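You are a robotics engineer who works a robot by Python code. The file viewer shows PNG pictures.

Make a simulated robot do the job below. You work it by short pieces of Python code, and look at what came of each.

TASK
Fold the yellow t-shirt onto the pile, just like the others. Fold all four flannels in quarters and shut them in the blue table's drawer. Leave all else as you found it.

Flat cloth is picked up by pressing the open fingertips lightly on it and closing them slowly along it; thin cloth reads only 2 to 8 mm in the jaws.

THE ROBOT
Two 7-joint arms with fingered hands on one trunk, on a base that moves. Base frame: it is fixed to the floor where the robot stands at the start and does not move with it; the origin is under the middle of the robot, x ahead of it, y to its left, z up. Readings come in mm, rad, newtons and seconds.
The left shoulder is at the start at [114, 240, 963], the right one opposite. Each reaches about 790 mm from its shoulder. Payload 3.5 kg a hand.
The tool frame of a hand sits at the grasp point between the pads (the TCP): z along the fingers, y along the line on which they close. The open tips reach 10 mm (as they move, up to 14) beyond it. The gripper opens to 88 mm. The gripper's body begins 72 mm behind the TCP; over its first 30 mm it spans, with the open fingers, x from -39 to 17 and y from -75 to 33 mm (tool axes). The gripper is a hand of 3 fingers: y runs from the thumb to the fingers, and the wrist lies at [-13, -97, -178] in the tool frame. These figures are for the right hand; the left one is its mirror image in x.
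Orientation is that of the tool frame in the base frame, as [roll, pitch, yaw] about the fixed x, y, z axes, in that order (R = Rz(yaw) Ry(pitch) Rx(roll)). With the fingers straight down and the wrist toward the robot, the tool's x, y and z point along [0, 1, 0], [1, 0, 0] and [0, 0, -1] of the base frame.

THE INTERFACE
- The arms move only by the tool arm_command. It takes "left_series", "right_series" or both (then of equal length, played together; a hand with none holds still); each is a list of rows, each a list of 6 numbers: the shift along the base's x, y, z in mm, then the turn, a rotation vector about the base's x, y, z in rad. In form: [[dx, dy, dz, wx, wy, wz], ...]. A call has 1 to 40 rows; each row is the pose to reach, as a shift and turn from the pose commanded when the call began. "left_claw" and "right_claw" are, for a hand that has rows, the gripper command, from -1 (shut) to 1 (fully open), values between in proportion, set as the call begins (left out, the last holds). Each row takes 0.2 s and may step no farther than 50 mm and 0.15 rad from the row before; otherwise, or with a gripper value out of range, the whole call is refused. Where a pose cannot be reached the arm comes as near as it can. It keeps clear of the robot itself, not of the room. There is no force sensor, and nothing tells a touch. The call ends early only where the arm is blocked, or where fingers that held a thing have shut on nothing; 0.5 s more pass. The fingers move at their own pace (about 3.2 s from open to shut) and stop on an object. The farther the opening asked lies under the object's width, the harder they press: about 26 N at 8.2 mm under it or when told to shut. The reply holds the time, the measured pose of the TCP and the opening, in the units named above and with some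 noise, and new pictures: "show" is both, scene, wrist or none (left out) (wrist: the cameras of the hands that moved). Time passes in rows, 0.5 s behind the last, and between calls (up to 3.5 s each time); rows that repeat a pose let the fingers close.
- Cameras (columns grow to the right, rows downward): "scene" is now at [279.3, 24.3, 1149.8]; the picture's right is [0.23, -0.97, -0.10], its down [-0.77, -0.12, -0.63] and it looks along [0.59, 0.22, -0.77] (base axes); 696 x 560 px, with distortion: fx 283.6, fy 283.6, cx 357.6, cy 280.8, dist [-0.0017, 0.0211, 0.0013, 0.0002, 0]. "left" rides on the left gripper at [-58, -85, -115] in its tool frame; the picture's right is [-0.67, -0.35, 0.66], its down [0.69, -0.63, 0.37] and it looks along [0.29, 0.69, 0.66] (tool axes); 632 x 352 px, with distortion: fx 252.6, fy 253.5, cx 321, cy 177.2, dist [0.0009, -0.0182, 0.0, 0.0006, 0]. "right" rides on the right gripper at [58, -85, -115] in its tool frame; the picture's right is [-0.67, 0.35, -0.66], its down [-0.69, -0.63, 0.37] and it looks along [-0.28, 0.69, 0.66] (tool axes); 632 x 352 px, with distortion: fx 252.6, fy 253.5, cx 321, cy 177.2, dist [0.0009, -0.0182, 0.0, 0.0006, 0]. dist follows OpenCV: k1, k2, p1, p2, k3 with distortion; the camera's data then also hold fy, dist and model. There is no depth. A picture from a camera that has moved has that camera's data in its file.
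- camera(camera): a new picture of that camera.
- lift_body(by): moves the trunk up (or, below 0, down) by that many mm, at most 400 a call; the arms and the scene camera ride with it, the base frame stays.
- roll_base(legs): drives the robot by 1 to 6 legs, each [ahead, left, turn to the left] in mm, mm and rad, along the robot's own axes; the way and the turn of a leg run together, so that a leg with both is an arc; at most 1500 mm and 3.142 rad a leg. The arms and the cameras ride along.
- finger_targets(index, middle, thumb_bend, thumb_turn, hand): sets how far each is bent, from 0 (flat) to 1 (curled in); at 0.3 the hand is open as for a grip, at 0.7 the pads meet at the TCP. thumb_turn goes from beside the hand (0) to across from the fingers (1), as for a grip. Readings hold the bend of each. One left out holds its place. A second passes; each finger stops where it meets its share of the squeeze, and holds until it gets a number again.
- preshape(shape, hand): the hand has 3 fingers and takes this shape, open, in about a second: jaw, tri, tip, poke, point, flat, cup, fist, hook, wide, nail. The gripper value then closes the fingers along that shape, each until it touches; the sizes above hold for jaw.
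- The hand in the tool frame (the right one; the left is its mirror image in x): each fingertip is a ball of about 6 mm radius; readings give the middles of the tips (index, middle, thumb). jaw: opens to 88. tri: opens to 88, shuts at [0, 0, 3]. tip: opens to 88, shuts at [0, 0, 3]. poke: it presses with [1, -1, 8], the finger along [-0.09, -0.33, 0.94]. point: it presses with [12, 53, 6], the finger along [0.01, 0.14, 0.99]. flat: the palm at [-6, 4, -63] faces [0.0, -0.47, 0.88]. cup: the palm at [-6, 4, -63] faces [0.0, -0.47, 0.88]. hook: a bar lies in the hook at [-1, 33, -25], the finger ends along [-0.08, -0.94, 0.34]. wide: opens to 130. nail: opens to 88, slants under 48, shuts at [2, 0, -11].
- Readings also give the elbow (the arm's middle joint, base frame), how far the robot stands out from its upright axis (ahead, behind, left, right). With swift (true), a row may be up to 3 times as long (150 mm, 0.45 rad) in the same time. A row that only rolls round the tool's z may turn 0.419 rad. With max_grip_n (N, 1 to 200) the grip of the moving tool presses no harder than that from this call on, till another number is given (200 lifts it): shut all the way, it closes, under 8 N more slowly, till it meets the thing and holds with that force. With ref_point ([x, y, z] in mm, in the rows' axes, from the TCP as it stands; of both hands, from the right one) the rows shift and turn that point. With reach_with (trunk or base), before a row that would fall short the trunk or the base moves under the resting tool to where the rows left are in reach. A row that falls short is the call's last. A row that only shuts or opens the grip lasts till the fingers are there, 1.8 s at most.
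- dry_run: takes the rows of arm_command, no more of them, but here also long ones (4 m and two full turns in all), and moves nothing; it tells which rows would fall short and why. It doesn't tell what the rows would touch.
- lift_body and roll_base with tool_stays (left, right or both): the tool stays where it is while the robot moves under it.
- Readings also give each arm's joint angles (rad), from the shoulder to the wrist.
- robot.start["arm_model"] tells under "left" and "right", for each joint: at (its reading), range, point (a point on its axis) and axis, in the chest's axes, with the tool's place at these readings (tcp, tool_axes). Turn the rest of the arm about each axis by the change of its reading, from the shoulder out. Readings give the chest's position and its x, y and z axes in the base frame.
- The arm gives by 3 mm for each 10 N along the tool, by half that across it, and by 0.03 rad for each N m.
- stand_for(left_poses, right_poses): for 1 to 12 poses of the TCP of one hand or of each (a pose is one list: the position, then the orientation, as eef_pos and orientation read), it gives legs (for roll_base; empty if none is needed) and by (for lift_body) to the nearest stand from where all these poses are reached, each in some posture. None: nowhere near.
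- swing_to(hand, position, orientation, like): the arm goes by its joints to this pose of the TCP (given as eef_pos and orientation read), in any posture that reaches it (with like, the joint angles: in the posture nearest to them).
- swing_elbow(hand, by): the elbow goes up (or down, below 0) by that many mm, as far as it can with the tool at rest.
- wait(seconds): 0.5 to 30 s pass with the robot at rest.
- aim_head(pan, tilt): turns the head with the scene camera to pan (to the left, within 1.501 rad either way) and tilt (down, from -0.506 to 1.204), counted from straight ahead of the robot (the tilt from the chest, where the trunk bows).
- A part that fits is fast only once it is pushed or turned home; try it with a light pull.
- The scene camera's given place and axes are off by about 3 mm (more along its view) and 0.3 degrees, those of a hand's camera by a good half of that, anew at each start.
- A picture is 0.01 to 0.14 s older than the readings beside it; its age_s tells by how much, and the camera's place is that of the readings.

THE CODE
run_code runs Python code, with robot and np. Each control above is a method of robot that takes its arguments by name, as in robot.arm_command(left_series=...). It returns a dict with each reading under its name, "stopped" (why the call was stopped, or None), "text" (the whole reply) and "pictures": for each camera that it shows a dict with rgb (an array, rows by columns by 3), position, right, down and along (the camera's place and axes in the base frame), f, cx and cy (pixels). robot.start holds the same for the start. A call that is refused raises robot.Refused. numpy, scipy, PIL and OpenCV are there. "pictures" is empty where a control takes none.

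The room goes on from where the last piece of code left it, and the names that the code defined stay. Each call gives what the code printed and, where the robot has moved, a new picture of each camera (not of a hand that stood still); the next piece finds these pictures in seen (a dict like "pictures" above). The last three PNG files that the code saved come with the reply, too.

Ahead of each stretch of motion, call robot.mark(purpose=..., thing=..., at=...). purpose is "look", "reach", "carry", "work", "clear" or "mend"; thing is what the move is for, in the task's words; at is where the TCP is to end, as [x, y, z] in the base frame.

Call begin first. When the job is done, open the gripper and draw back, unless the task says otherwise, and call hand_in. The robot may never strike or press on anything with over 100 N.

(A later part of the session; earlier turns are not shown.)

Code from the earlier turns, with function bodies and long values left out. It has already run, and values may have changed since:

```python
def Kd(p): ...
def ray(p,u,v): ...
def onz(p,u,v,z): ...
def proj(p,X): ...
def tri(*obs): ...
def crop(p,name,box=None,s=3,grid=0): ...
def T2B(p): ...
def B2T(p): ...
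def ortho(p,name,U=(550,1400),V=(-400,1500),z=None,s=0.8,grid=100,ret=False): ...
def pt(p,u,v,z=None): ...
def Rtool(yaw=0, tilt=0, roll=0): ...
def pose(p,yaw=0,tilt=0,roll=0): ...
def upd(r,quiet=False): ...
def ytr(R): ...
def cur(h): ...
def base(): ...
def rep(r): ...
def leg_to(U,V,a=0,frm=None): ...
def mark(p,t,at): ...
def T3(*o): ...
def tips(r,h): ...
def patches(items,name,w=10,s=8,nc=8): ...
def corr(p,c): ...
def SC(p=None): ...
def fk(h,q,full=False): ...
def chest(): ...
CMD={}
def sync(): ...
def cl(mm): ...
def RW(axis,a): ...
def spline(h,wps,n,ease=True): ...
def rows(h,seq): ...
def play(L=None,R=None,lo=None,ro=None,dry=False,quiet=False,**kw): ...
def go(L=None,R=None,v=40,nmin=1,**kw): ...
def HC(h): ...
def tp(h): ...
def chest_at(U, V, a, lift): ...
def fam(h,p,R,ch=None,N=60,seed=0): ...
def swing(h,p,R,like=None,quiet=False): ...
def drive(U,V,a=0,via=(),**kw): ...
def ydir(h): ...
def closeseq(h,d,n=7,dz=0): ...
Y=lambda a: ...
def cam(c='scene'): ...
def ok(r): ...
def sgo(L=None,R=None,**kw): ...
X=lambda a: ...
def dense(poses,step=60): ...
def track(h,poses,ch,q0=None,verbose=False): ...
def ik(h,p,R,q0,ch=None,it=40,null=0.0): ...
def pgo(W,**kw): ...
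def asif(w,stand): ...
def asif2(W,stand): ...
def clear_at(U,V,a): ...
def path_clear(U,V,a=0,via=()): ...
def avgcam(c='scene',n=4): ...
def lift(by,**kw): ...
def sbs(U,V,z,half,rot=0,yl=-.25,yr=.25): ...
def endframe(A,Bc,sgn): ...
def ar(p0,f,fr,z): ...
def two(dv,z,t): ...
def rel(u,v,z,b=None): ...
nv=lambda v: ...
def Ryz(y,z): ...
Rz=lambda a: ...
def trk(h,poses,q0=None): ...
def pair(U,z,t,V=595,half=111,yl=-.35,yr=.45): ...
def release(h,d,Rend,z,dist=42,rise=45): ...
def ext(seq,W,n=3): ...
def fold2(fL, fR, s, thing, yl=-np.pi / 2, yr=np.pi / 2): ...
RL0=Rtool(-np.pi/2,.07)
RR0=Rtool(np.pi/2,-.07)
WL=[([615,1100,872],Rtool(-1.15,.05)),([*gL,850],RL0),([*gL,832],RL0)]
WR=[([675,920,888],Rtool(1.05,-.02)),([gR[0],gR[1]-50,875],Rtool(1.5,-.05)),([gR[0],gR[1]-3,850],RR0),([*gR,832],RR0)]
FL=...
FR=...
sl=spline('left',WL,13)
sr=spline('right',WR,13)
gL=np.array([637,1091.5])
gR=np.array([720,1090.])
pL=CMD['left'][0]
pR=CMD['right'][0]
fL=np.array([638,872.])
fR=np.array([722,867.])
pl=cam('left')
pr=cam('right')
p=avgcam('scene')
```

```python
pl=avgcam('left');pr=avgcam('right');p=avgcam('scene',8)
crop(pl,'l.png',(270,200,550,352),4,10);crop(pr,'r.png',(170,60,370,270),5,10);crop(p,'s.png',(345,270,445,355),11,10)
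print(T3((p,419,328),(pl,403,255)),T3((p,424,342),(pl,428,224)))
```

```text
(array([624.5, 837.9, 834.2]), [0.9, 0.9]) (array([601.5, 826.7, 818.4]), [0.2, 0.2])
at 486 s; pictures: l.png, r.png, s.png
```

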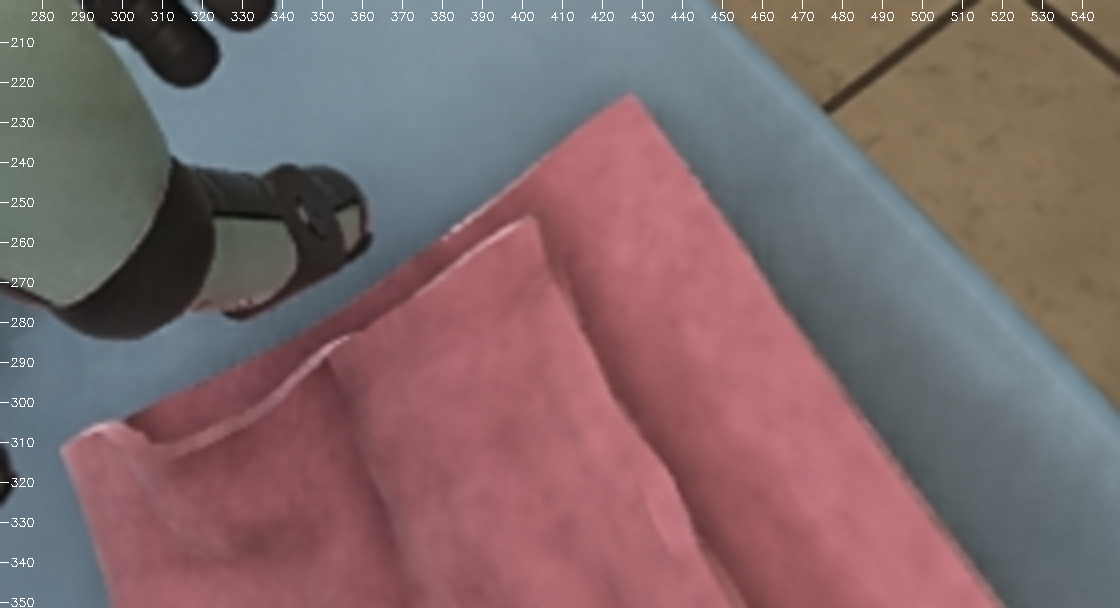

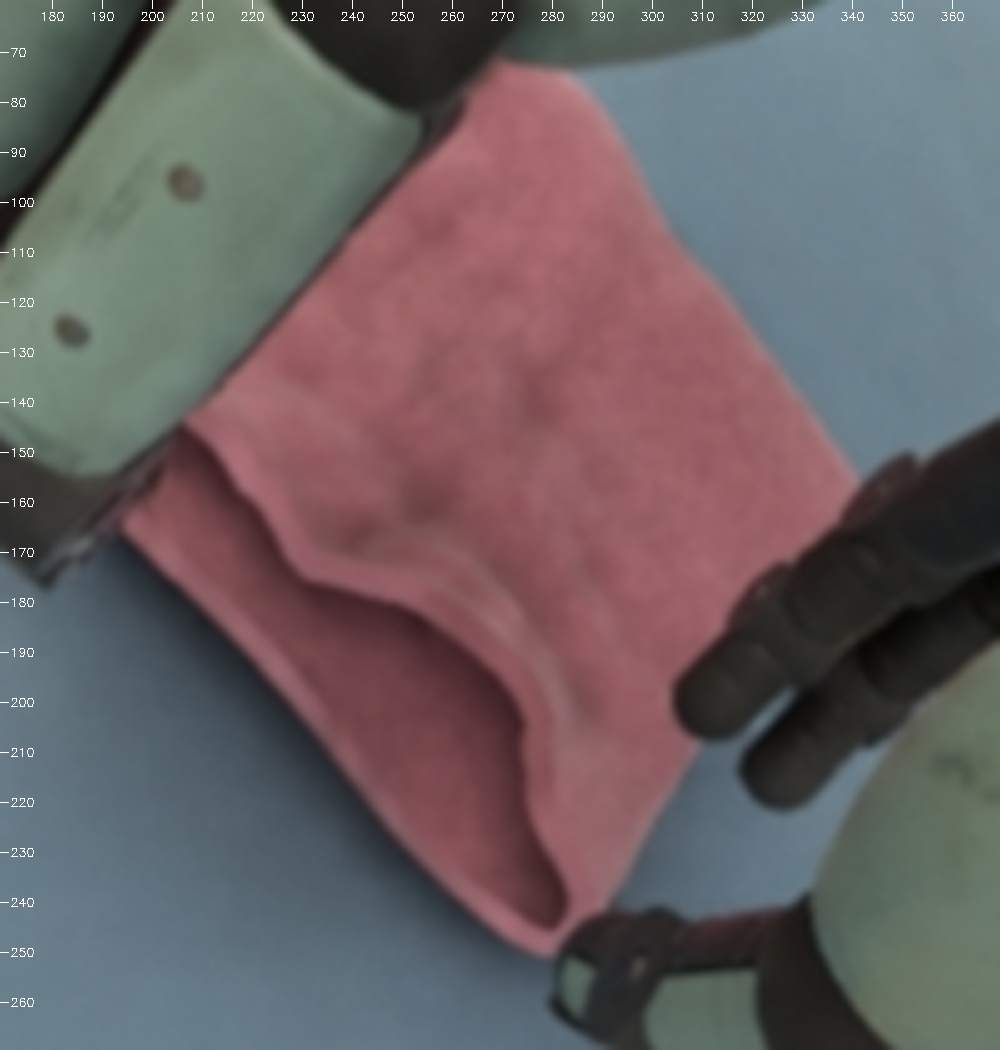

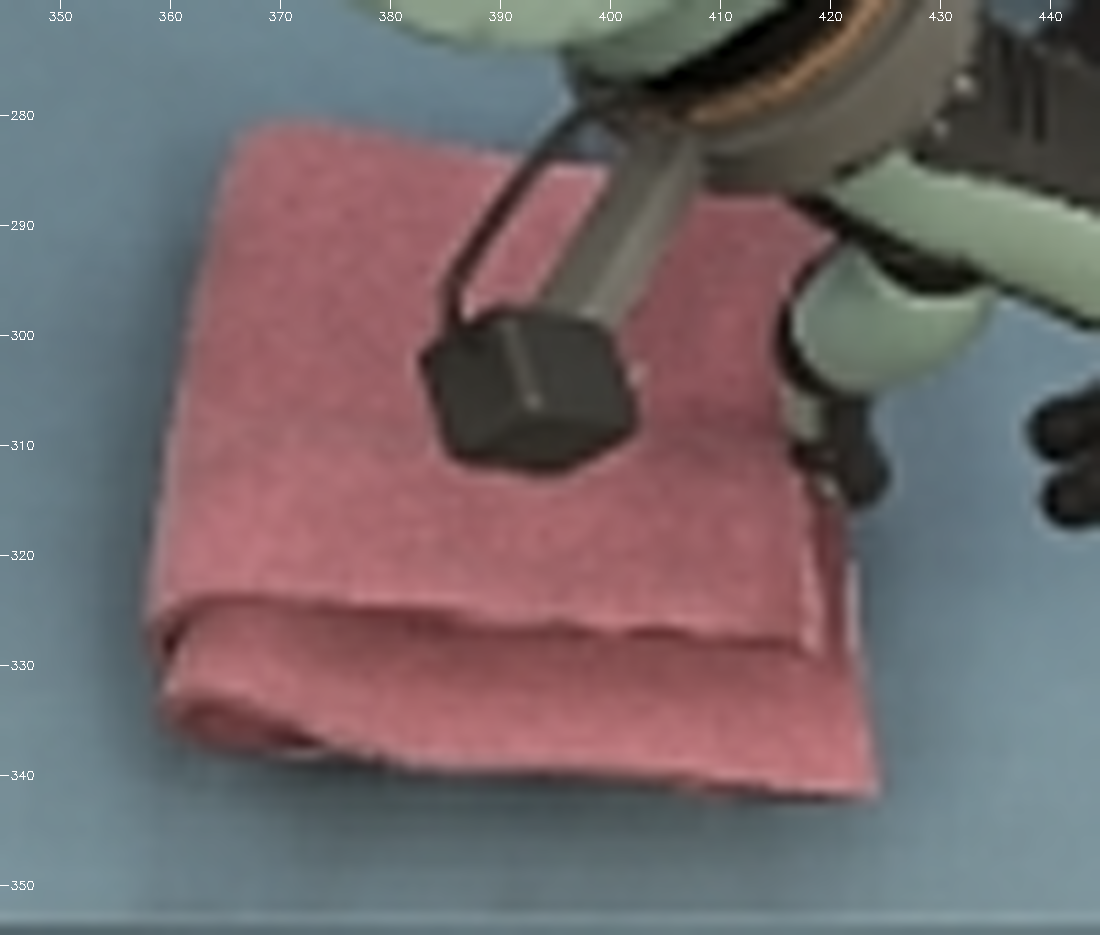

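```python
st=(372,1000,0); print(path_clear(*st).min())
gL=np.array([940,1092.]);gR=np.array([940,860.]); RL0=Rtool(-.1,.05);RR0=Rtool(.1,.05)
W=[(([*gL,890],RL0),([*gR,890],RR0)),(([*gL,808],RL0),([*gR,808],RR0)),(([758,1092,895],Rtool(-.25)),([758,860,895],Rtool(.25))),(([925,1092,826],Rtool(-.2,-.5)),([925,860,826],Rtool(.2,-.5))),(([980,1092,870],Rtool(-.3)),([980,860,870],Rtool(.3))),
   (([845,930,880],Rtool(-1.4)),([940,857,870],Rtool(1.4))),(([843,857,806],Rtool(-1.57,-.07)),([927,857,806],Rtool(1.57,.07))),(([843,1080,830],Rtool(-1.57,.4)),([927,1080,830],Rtool(1.57,-.4))),(([843,1135,840],Rtool(-1.57)),([927,1135,840],Rtool(1.57)))]
W2=asif2(W,st)
go([w[0] for w in W2],[w[1] for w in W2],dry=True)
```

```text
28.999999819682444
right hand would fall short: row 23, 24 (row 23: the arm is stretched; short by 11.0 mm and 0.017 rad; the last pose is in reach with the trunk moved by -150.0 mm; with reach_with the robot looks for a place from which the rows are in reach)
at 486 s; pictures: scene
```

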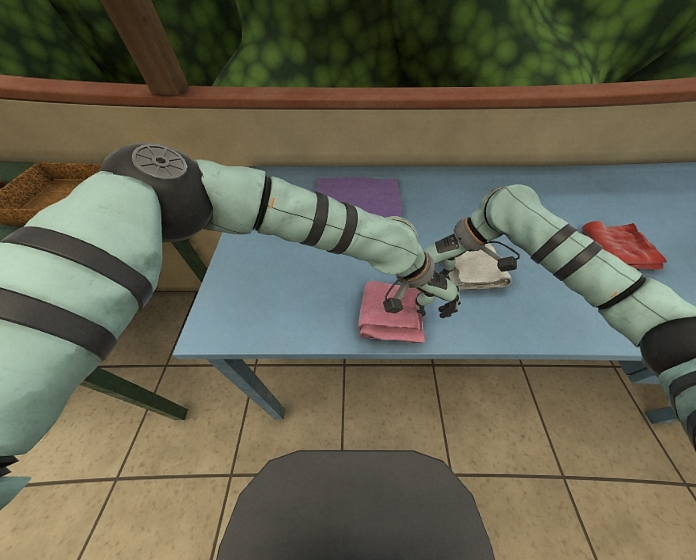

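```python
st=(378,1015,0); W2=asif2(W,st)
assert ok(go([w[0] for w in W2],[w[1] for w in W2],dry=True))
mark('reach','purple flannel',[*gR,810])
sgo([([690,930,888],Rtool(-.95)),W2[0][0]],[([750,805,886],Rtool(.9)),W2[0][1]],lo=38,ro=38,v=45,quiet=True)
drive(374,1012,0)
pl=cam('left');pr=cam('right');p=avgcam('scene')
ortho(p,'o.png',U=(570,1240),V=(740,1160),z=804,s=1.8,grid=50);ortho(pl,'ol.png',U=(880,1040),V=(1000,1160),z=804,s=3,grid=20);ortho(pr,'or.png',U=(880,1040),V=(800,960),z=804,s=3,grid=20)
```

```text
every row is in reach
every row is in reach
t 491.5 STOP: None | base [ 377.224 1013.708   -0.003] chest [ 394. 1015. 1164.] bow 0.13
   left [ 941.9 1089.4  888.1] [-0.1   0.05 -0.  ] op 37.4 q [ 1.19  0.72 -1.12  1.74  1.05 -1.53  1.66] el [ 703. 1371. 1075.]
   right [941.3 858.4 888.7] [0.1  0.05 0.  ] op 36.7 q [ 0.87  0.76 -0.73  1.82  1.02 -1.58  1.35] el [ 648.  614. 1018.]
at 492 s; pictures: scene, right, left, o.png, ol.png, or.png
```

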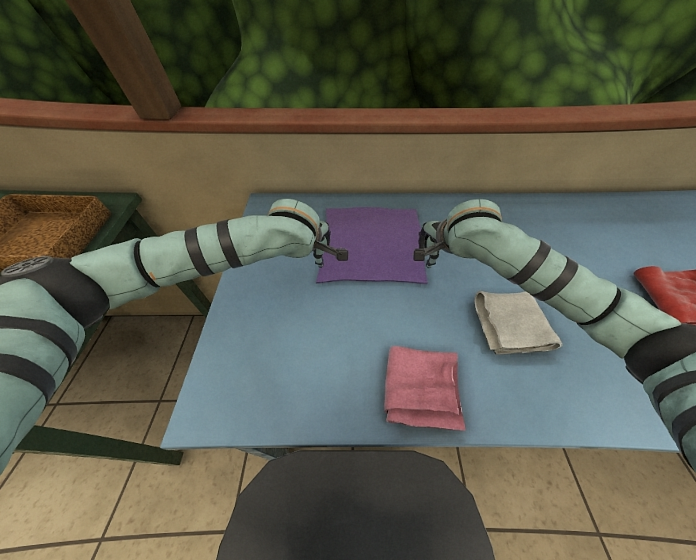

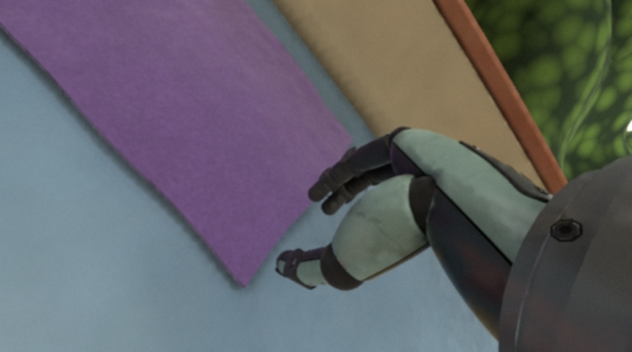

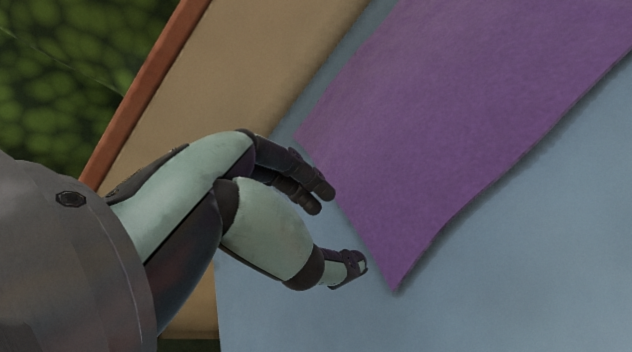

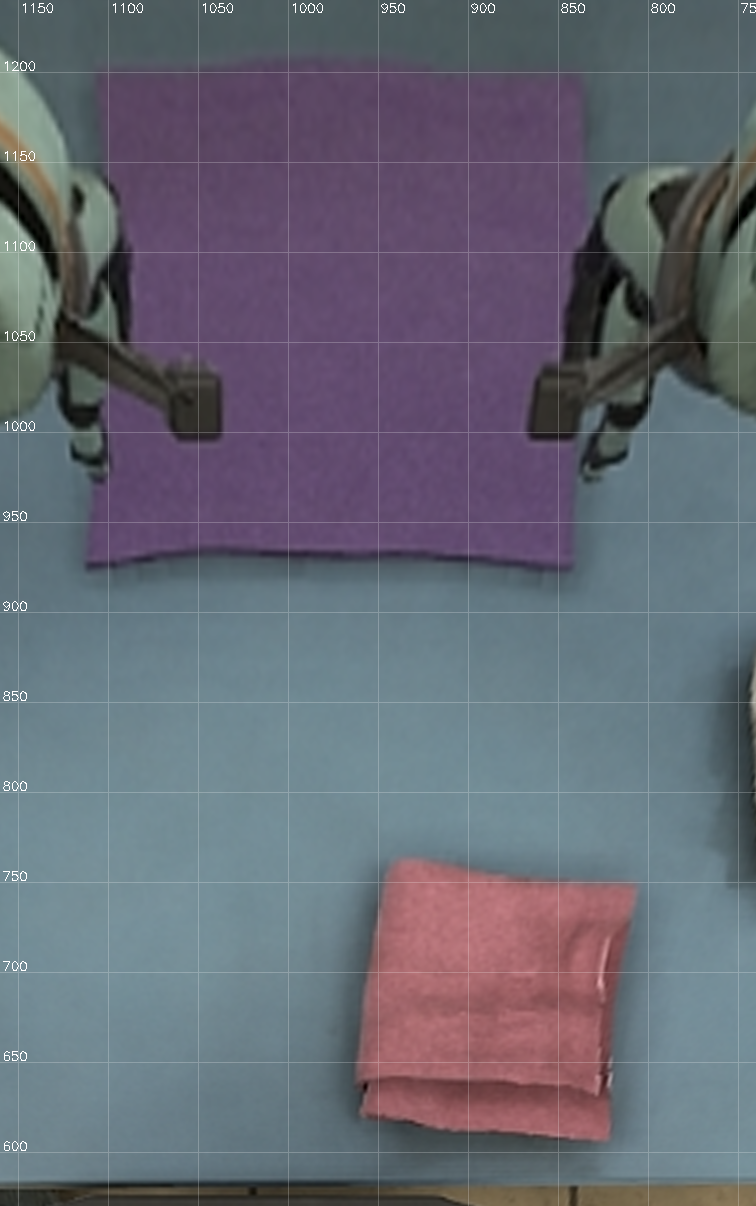

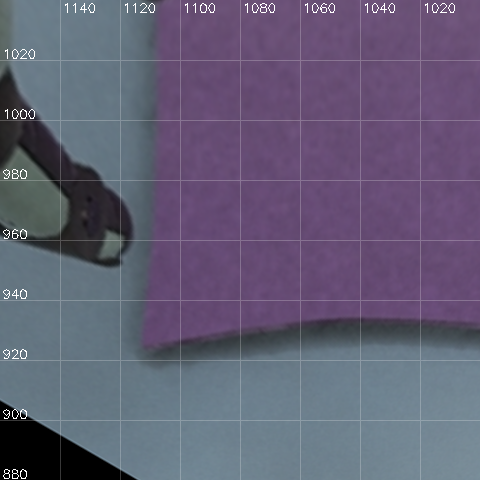

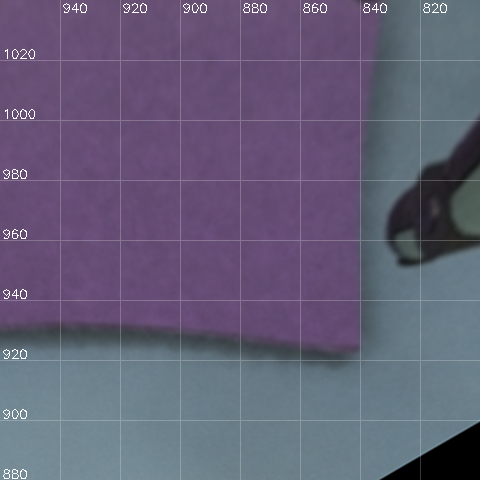

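```python
gL=np.array([942,1092.5]);gR=np.array([940,859.5])
sgo([([*gL,850],RL0),([*gL,824],RL0)],[([*gR,850],RR0),([*gR,824],RR0)],v=30,quiet=True)
go([([*gL,809.3],RL0)],[([*gR,809.5],RR0)],v=8,quiet=True); print(tp('left'),tp('right'))
play(closeseq('left',14,8),closeseq('right',14,8),lo=0,ro=0,max_grip_n=12,quiet=True)
mark('work','purple flannel',[925,858,826])
pL=CMD['left'][0];pR=CMD['right'][0]
go([(pL+[-1,0,10],RL0),(pL+[-14,1,45],Rtool(-.1,.03))],[(pR+[-1,0,10],RR0),(pR+[-14,-1,45],Rtool(.1,.03))],v=15)
```

```text
every row is in reach
[[ 963.2 1083.5  809.8]
 [ 965.6 1097.2  810.8]
 [ 913.1 1093.4  808.6]] [[961.2 864.3 809.1]
 [963.2 850.9 810. ]
 [911.2 853.5 807.9]]
t 498.4 STOP: None | base [ 376.846 1013.516   -0.003] chest [ 387. 1012. 1164.] bow 0.13
   left [ 939.2 1090.4  856.8] [-0.1   0.03  0.  ] op 0.0 q [ 1.14  0.68 -1.15  1.67  0.98 -1.45  1.61] el [ 699. 1366. 1059.]
   right [936.8 857.  855.8] [0.1  0.04 0.  ] op 0.0 q [ 0.83  0.72 -0.75  1.75  0.94 -1.5   1.3 ] el [ 641.  621. 1001.]
   err {'left': array([-2.7, -1.7,  2.5]), 'right': array([-3.1, -2.9,  1.3])}
at 498 s; pictures: scene, right, left
```

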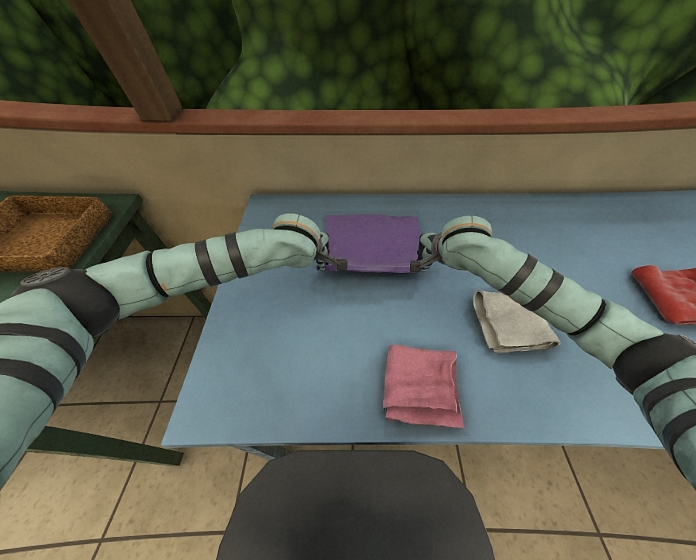

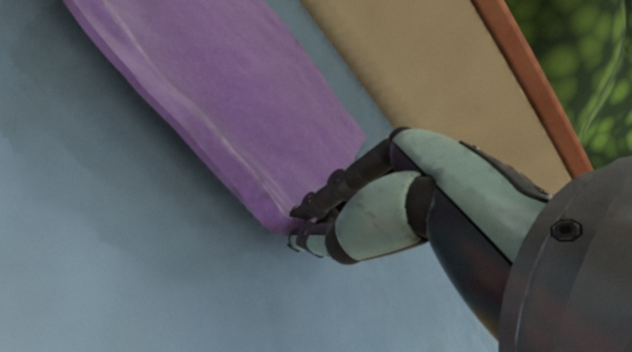

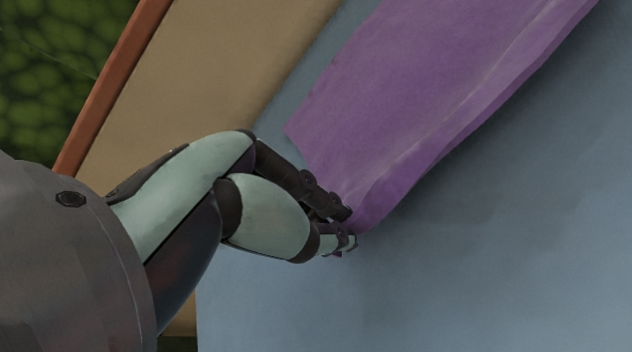

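```python
pgo([(([860,1093,885],Rtool(-.15)),([860,858,885],Rtool(.15))),(([762,1093,898],Rtool(-.22)),([762,858,898],Rtool(.22)))],v=28)
p=avgcam('scene');ortho(p,'o.png',U=(720,1040),V=(780,1160),z=804,s=3,grid=50)
```

```text
every row is in reach
t 500.4 STOP: None | base [ 376.846 1013.516   -0.003] chest [ 385. 1012. 1164.] bow 0.12
   left [ 759.1 1091.2  899.9] [-0.22  0.01  0.  ] op 0.0 q [ 1.08  0.85 -1.2   2.39  1.16 -1.93  2.07] el [ 675. 1412. 1066.]
   right [758.9 855.7 900. ] [ 0.22  0.01 -0.  ] op 0.0 q [ 0.64  0.96 -0.74  2.47  1.12 -1.88  1.67] el [ 582.  555. 1013.]
   err {'left': array([-2.9, -1.8,  1.9]), 'right': array([-3.1, -2.3,  2. ])}
at 500 s; pictures: scene, right, left, o.png
```

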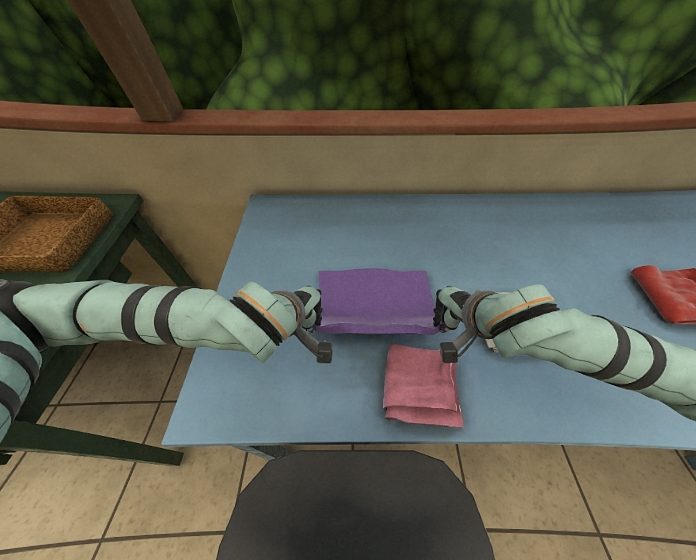

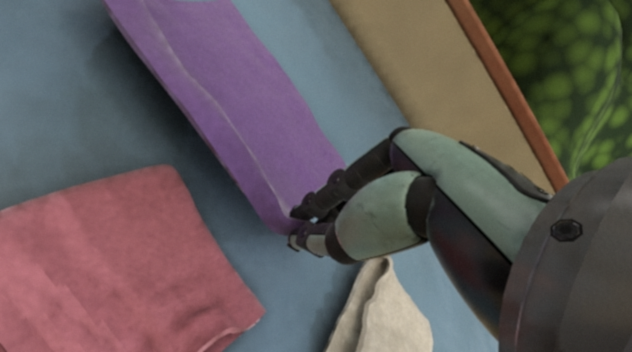

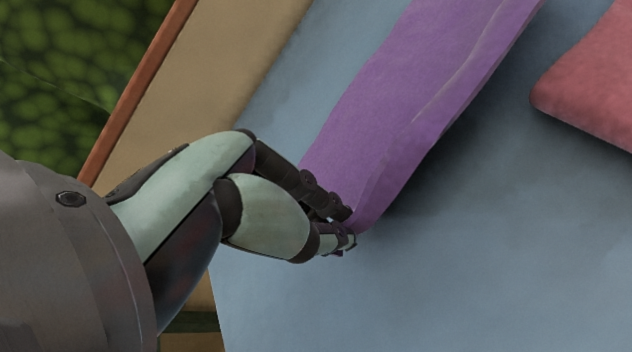

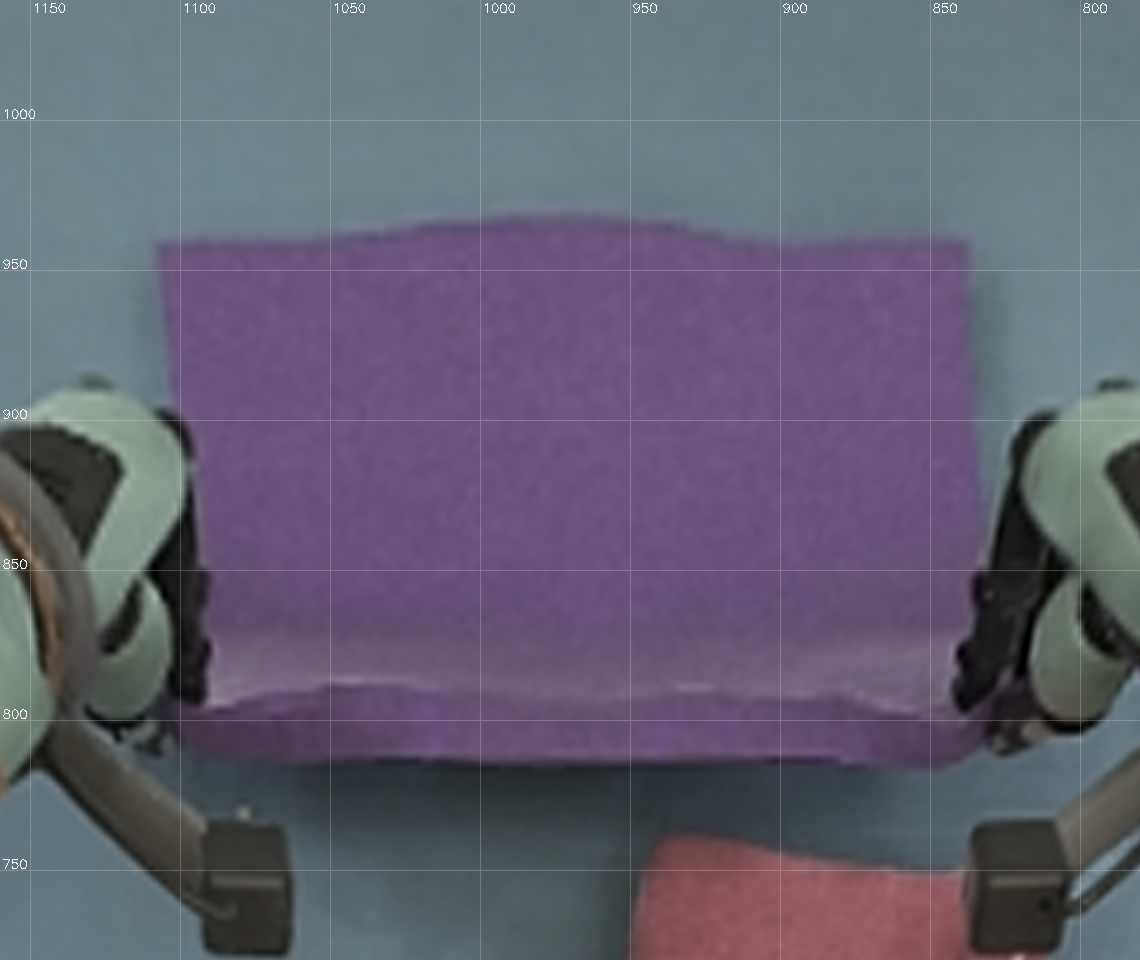

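```python
for h in('left','right'): CMD[h]=(CMD[h][0]+[-3,-2,2],CMD[h][1])
fL=np.array([928,1089.]);fR=np.array([928,855.])
pL=CMD['left'][0];pR=CMD['right'][0]
W=[]
for fr,z,t in[(.25,903,.15),(.55,893,.32),(.87,853,.48),(1,826,.5)]:
    W.append(((ar(pL,fL,fr,z),Y(t)@Rtool(-.2)),(ar(pR,fR,fr,z),Y(t)@Rtool(.2))))
We=W+[(([fL[0]+52,fL[1],870],Rtool(-.3)),([fR[0]+52,fR[1],870],Rtool(.3)))]
assert ok(go([w[0] for w in We],[w[1] for w in We],dry=True))
pgo(W,v=24)
mark('clear','purple flannel',[fR[0]+52,fR[1],871])
play(release('left',(1,0),Rtool(-.2),825),release('right',(1,0),Rtool(.2),825),lo=28,ro=28,max_grip_n=15)
p=avgcam('scene');ortho(p,'o.png',U=(720,1040),V=(780,1160),z=807,s=3,grid=50)
```

```text
every row is in reach
every row is in reach
t 502.9 STOP: None | base [ 376.846 1013.516   -0.003] chest [ 387. 1012. 1164.] bow 0.13
   left [ 928.1 1089.2  825.7] [-0.23 -0.49 -0.11] op 0.0 q [ 1.21  0.52 -1.06  1.18  1.62 -1.56  1.13] el [ 717. 1315. 1061.]
   right [928.3 854.5 825.4] [ 0.23 -0.48  0.11] op 0.0 q [ 1.02  0.6  -0.77  1.26  1.55 -1.73  1.02] el [ 685.  667. 1028.]
   err {'left': array([ 0.1,  0.2, -0.3]), 'right': array([ 0.3, -0.5, -0.6])}
t 505.3 STOP: None | base [ 376.846 1013.516   -0.003] chest [ 386. 1012. 1164.] bow 0.13
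   left [ 980.3 1089.1  870.4] [-0.2 -0.   0. ] op 28.8 q [ 1.17  0.62 -1.05  1.46  1.08 -1.34  1.29] el [ 707. 1347. 1062.]
   right [980.1 854.5 870.3] [0.2  0.01 0.  ] op 28.4 q [ 0.93  0.68 -0.72  1.54  1.05 -1.41  1.03] el [ 665.  639. 1019.]
   err {'left': array([0.3, 0.1, 0.4]), 'right': array([ 0.1, -0.5,  0.3])}
at 505 s; pictures: scene, right, left, o.png
```

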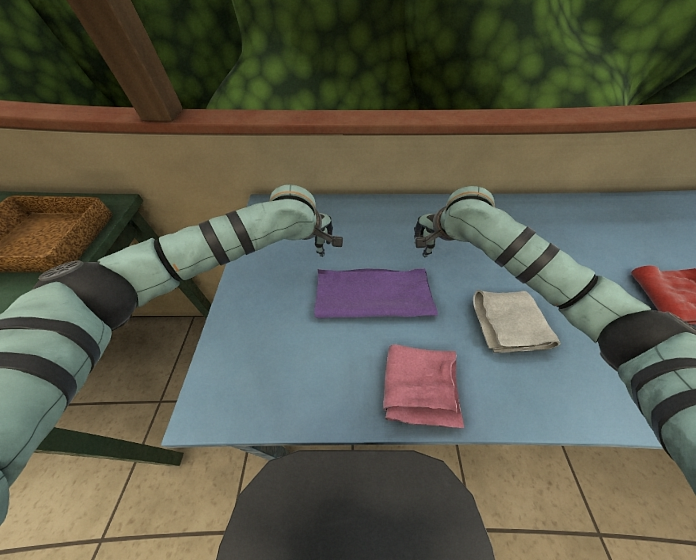

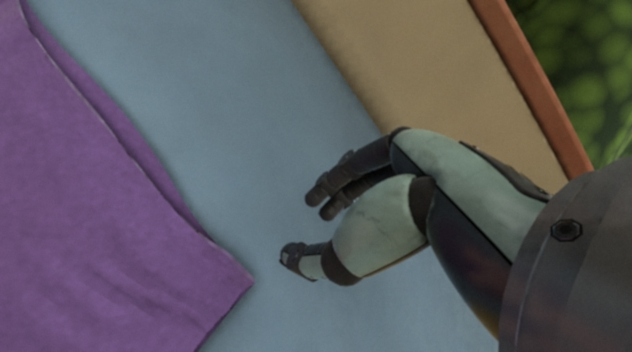

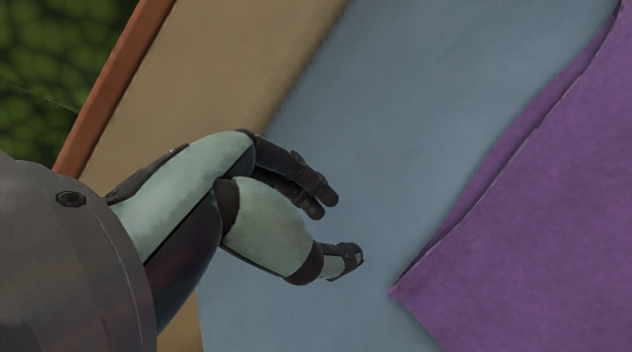

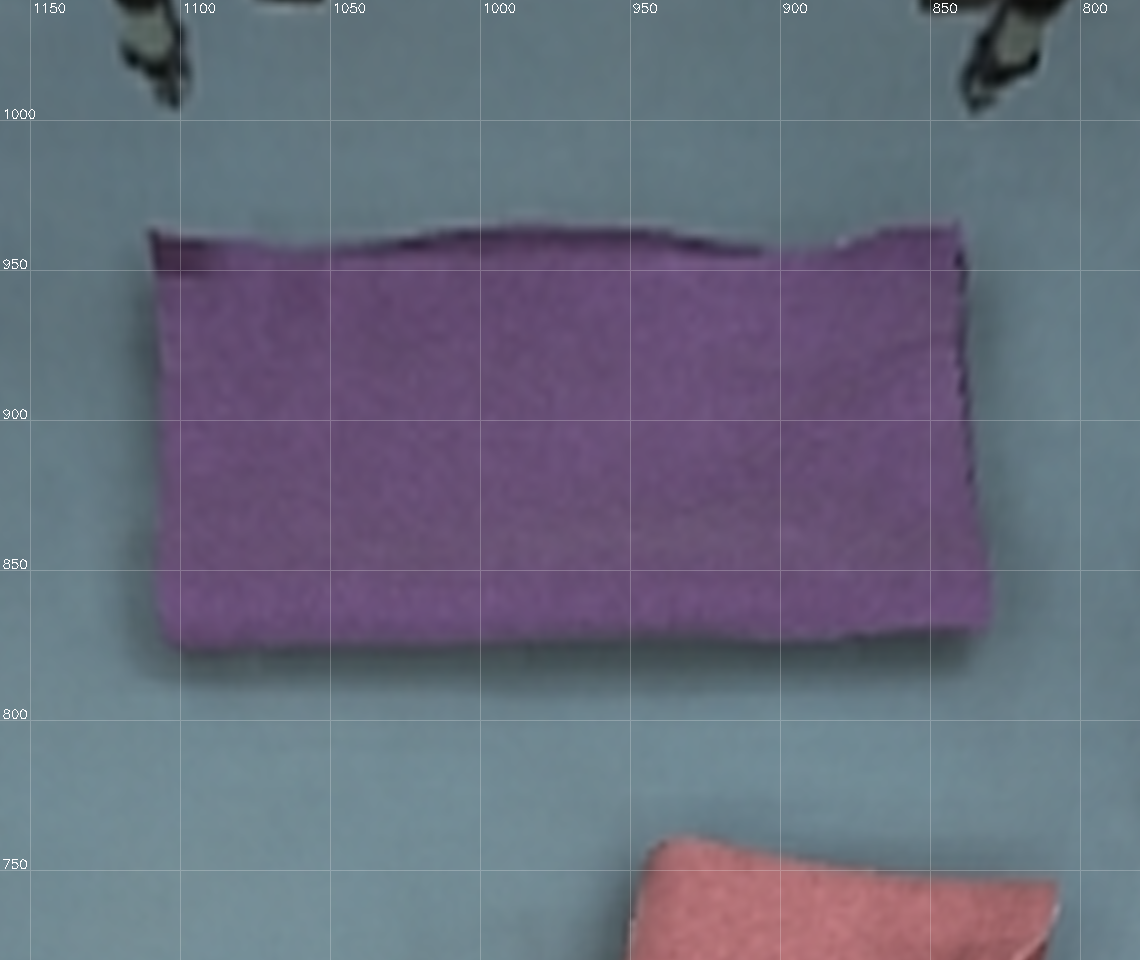

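```python
gR=np.array([931,855.]);gL=np.array([846,850.]); fR=np.array([928,1072.]); fL=np.array([842,1071.])
RR0=Rtool(np.pi/2+.05,.07); RL0=Rtool(-np.pi/2+.05,-.07)
WR=[([950,845,872],Rtool(1.15,.05)),([*gR,850],RR0),([*gR,832],RR0)]
WL=[([905,1020,888],Rtool(-1.0,-.02)),([gL[0]+3,gL[1]+55,878],Rtool(-1.45,-.05)),([gL[0],gL[1]+3,850],RL0),([*gL,832],RL0)]
FR=[([*gR,806],RR0),([*(gR+fR)/2,900],Rtool(np.pi/2,-.2)),([*fR,830],Rtool(np.pi/2,-.4)),([fR[0],fR[1]+55,850],Rtool(np.pi/2,0))]
FL=[([*gL,806],RL0),([*(gL+fL)/2,900],Rtool(-np.pi/2,.2)),([*fL,830],Rtool(-np.pi/2,.4)),([fL[0],fL[1]+55,850],Rtool(-np.pi/2,0))]
sl=spline('left',WL,14);sr=spline('right',WR,14)
assert ok(play(ext(sl,FL),ext(sr,FR),dry=True))
mark('reach','purple flannel',[*gR,810])
play(sl,sr,lo=42,ro=42)
pl=cam('left');pr=cam('right');p=cam('scene')
ortho(pr,'or.png',U=(800,980),V=(790,950),z=806,s=4,grid=20);ortho(pl,'ol.png',U=(800,980),V=(790,950),z=815,s=4,grid=20)
print(tp('left'),tp('right'))
```

```text
every row is in reach
t 509.1 STOP: None | base [ 376.846 1013.516   -0.003] chest [ 387. 1011. 1164.] bow 0.13
   left [846.5 850.2 832.5] [-1.52 -0.07  0.  ] op 40.7 q [ 1.3   0.1  -1.15  1.06  1.65 -1.14 -0.13] el [ 714. 1186. 1050.]
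   right [931.5 854.9 831.5] [ 1.62  0.08 -0.  ] op 41.0 q [ 0.96  0.63 -0.64  1.08  2.11 -1.6  -0.82] el [ 675.  654. 1020.]
   err {'left': array([0.5, 0.2, 0.5]), 'right': array([ 0.5, -0.1, -0.5])}
[[843.3 823.3 827.8]
 [856.8 824.2 827.8]
 [844.9 877.  832.3]] [[925.2 882.3 830.6]
 [940.8 883.2 830.7]
 [932.2 828.1 828.2]]
at 509 s; pictures: scene, right, left, or.png, ol.png
```

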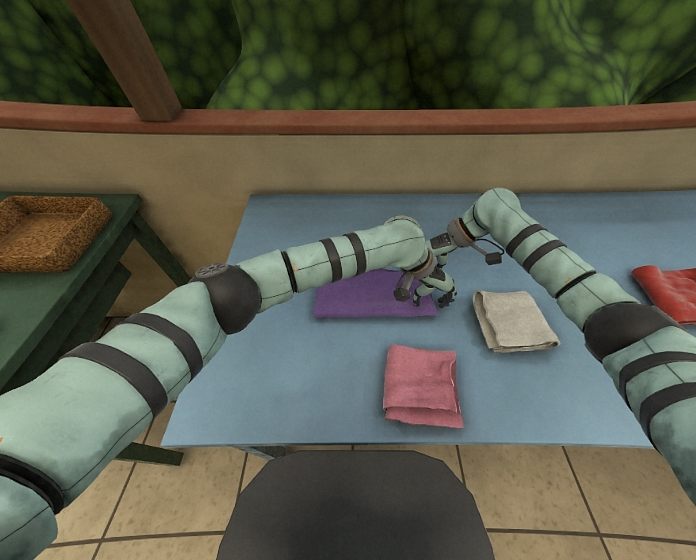

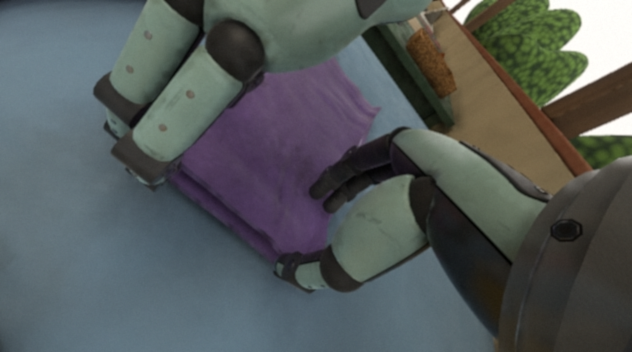

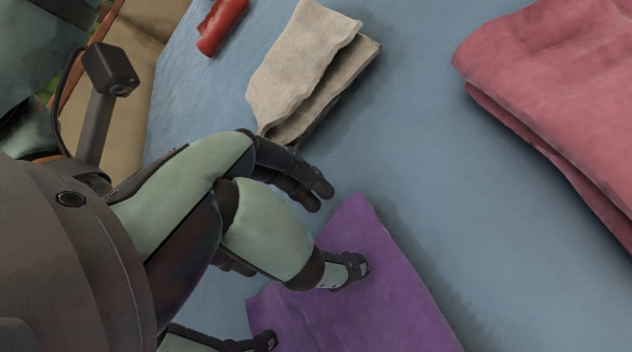

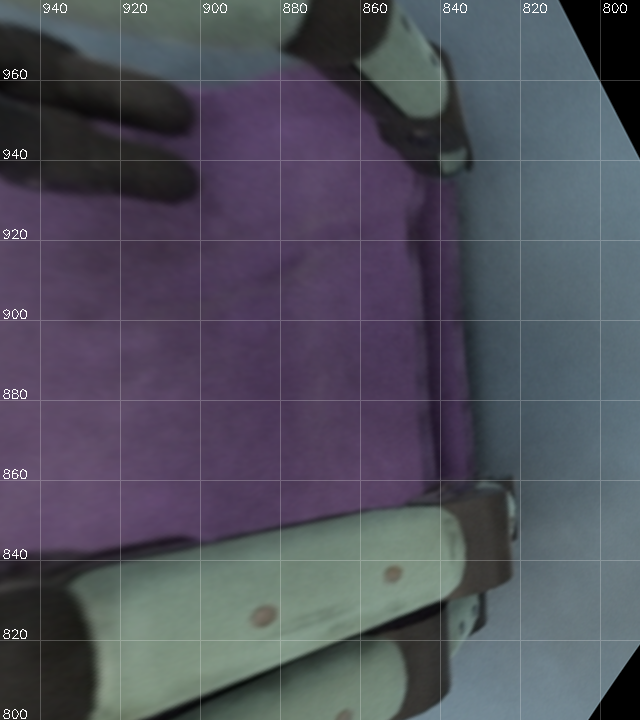

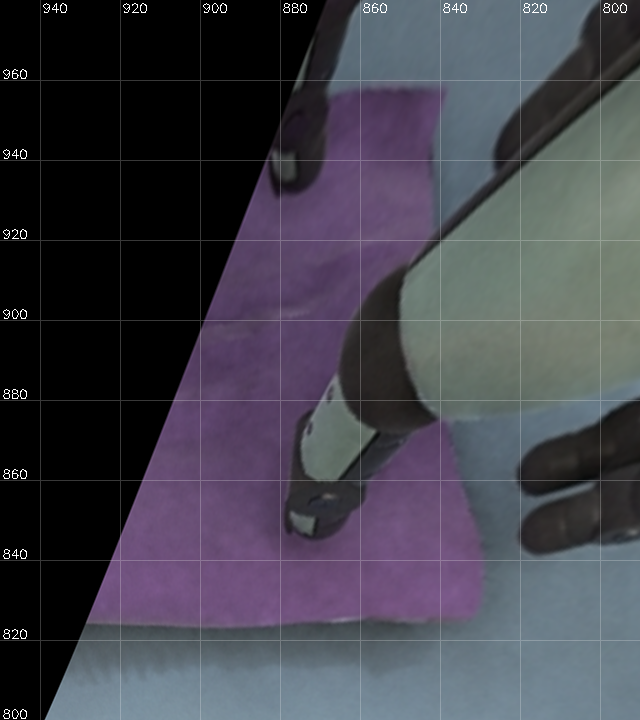

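```python
gR=np.array([931,854.5]);gL=np.array([844,848.5])
go([([*gL,822],RL0),([*gL,810],RL0)],[([*gR,822],RR0),([*gR,810.2],RR0)],v=10,quiet=True)
print(tp('left'),tp('right'))
play(closeseq('left',-16,9),closeseq('right',16,9),lo=0,ro=0,max_grip_n=12,quiet=True)
mark('work','purple flannel',[*fR,834])
pL=CMD['left'][0];pR=CMD['right'][0]
go([(pL+[0,2,10],RL0),(pL+[0,18,45],Rtool(-np.pi/2+.04,.03))],[(pR+[0,2,10],RR0),(pR+[0,18,45],Rtool(np.pi/2+.04,-.03))],v=15)
pl=cam('left');pr=cam('right');p=avgcam('scene')
crop(pr,'r.png',None,2,50);ortho(p,'o.png',U=(720,1040),V=(780,1160),z=807,s=3,grid=50)
```

```text
[[840.7 822.2 807.3]
 [854.1 823.2 807.4]
 [842.2 876.  812. ]] [[925.  882.  811.8]
 [940.6 882.8 812. ]
 [932.  827.8 809.2]]
t 514.4 STOP: None | base [ 376.846 1013.516   -0.003] chest [ 387. 1011. 1164.] bow 0.13
   left [843.7 882.4 855.4] [-1.53  0.03  0.  ] op 0.0 q [ 1.23  0.27 -1.1   1.3   1.65 -1.12 -0.13] el [ 717. 1241. 1042.]
   right [930.3 888.5 854.7] [ 1.61 -0.02  0.01] op 0.0 q [ 1.03  0.61 -0.71  1.18  2.02 -1.59 -0.62] el [ 688.  665. 1034.]
   err {'left': array([ 0.5, -0.1,  0.4]), 'right': array([ 0.1,  0. , -0.5])}
at 514 s; pictures: scene, right, left, r.png, o.png
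```

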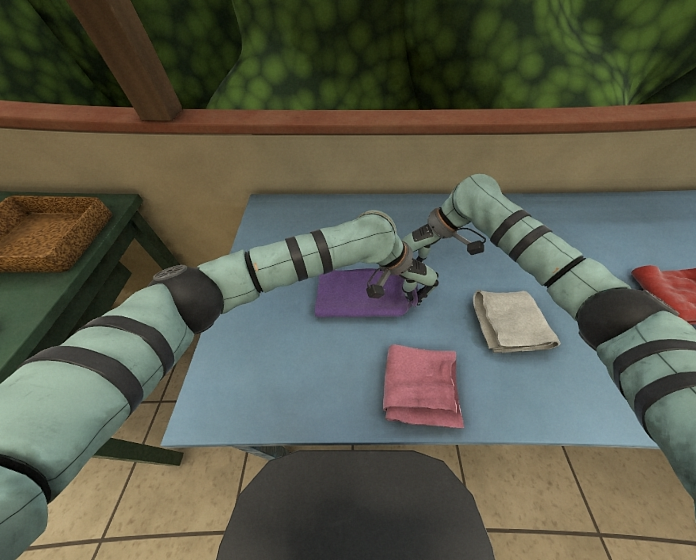

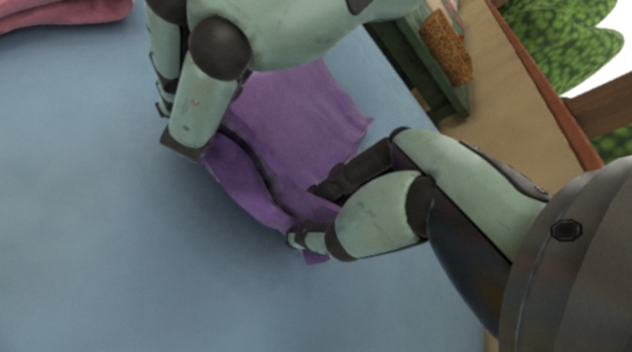

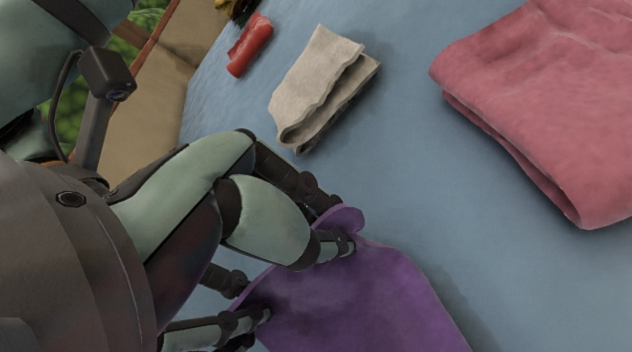

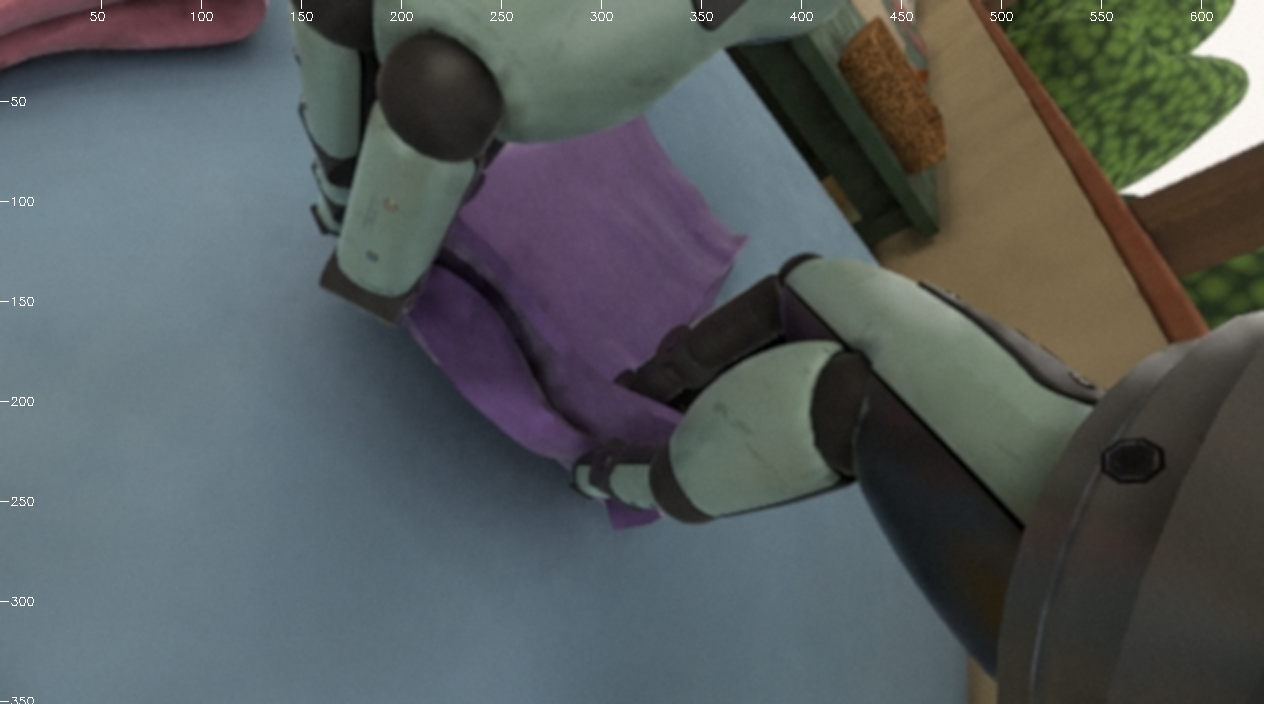

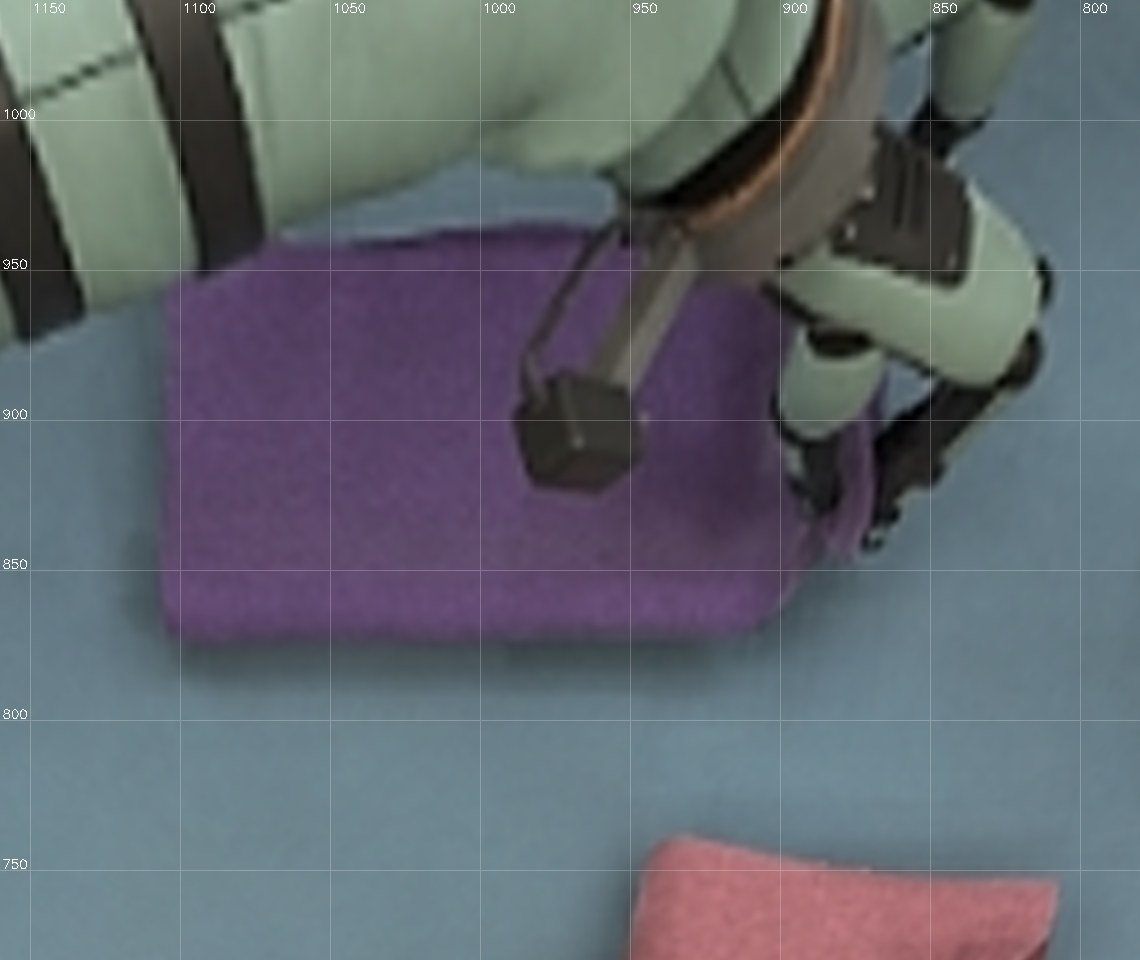

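```python
fR=np.array([929,1071.]); fL=np.array([840,1071.])
fold2(fL,fR,1,'purple flannel')
pl=cam('left');pr=cam('right');p=avgcam('scene')
ortho(p,'o.png',U=(760,1040),V=(900,1200),z=815,s=3,grid=50)
```

```text
every row is in reach
every row is in reach
t 520.3 STOP: None | base [ 376.846 1013.516   -0.003] chest [ 387. 1014. 1164.] bow 0.13
   left [ 840.3 1125.9  875.7] [-1.57  0.    0.01] op 26.3 q [ 0.97  0.9  -0.9   1.74  1.98 -1.29 -0.39] el [ 654. 1434. 1058.]
   right [ 929.4 1125.4  874.5] [ 1.57  0.01 -0.  ] op 23.8 q [ 1.33  0.08 -0.81  0.75  1.79 -1.36 -0.52] el [ 718.  843. 1066.]
   err {'left': array([ 0.3, -0.1,  0.7]), 'right': array([ 0.4, -0.6, -0.5])}
at 520 s; pictures: scene, right, left, o.png
```

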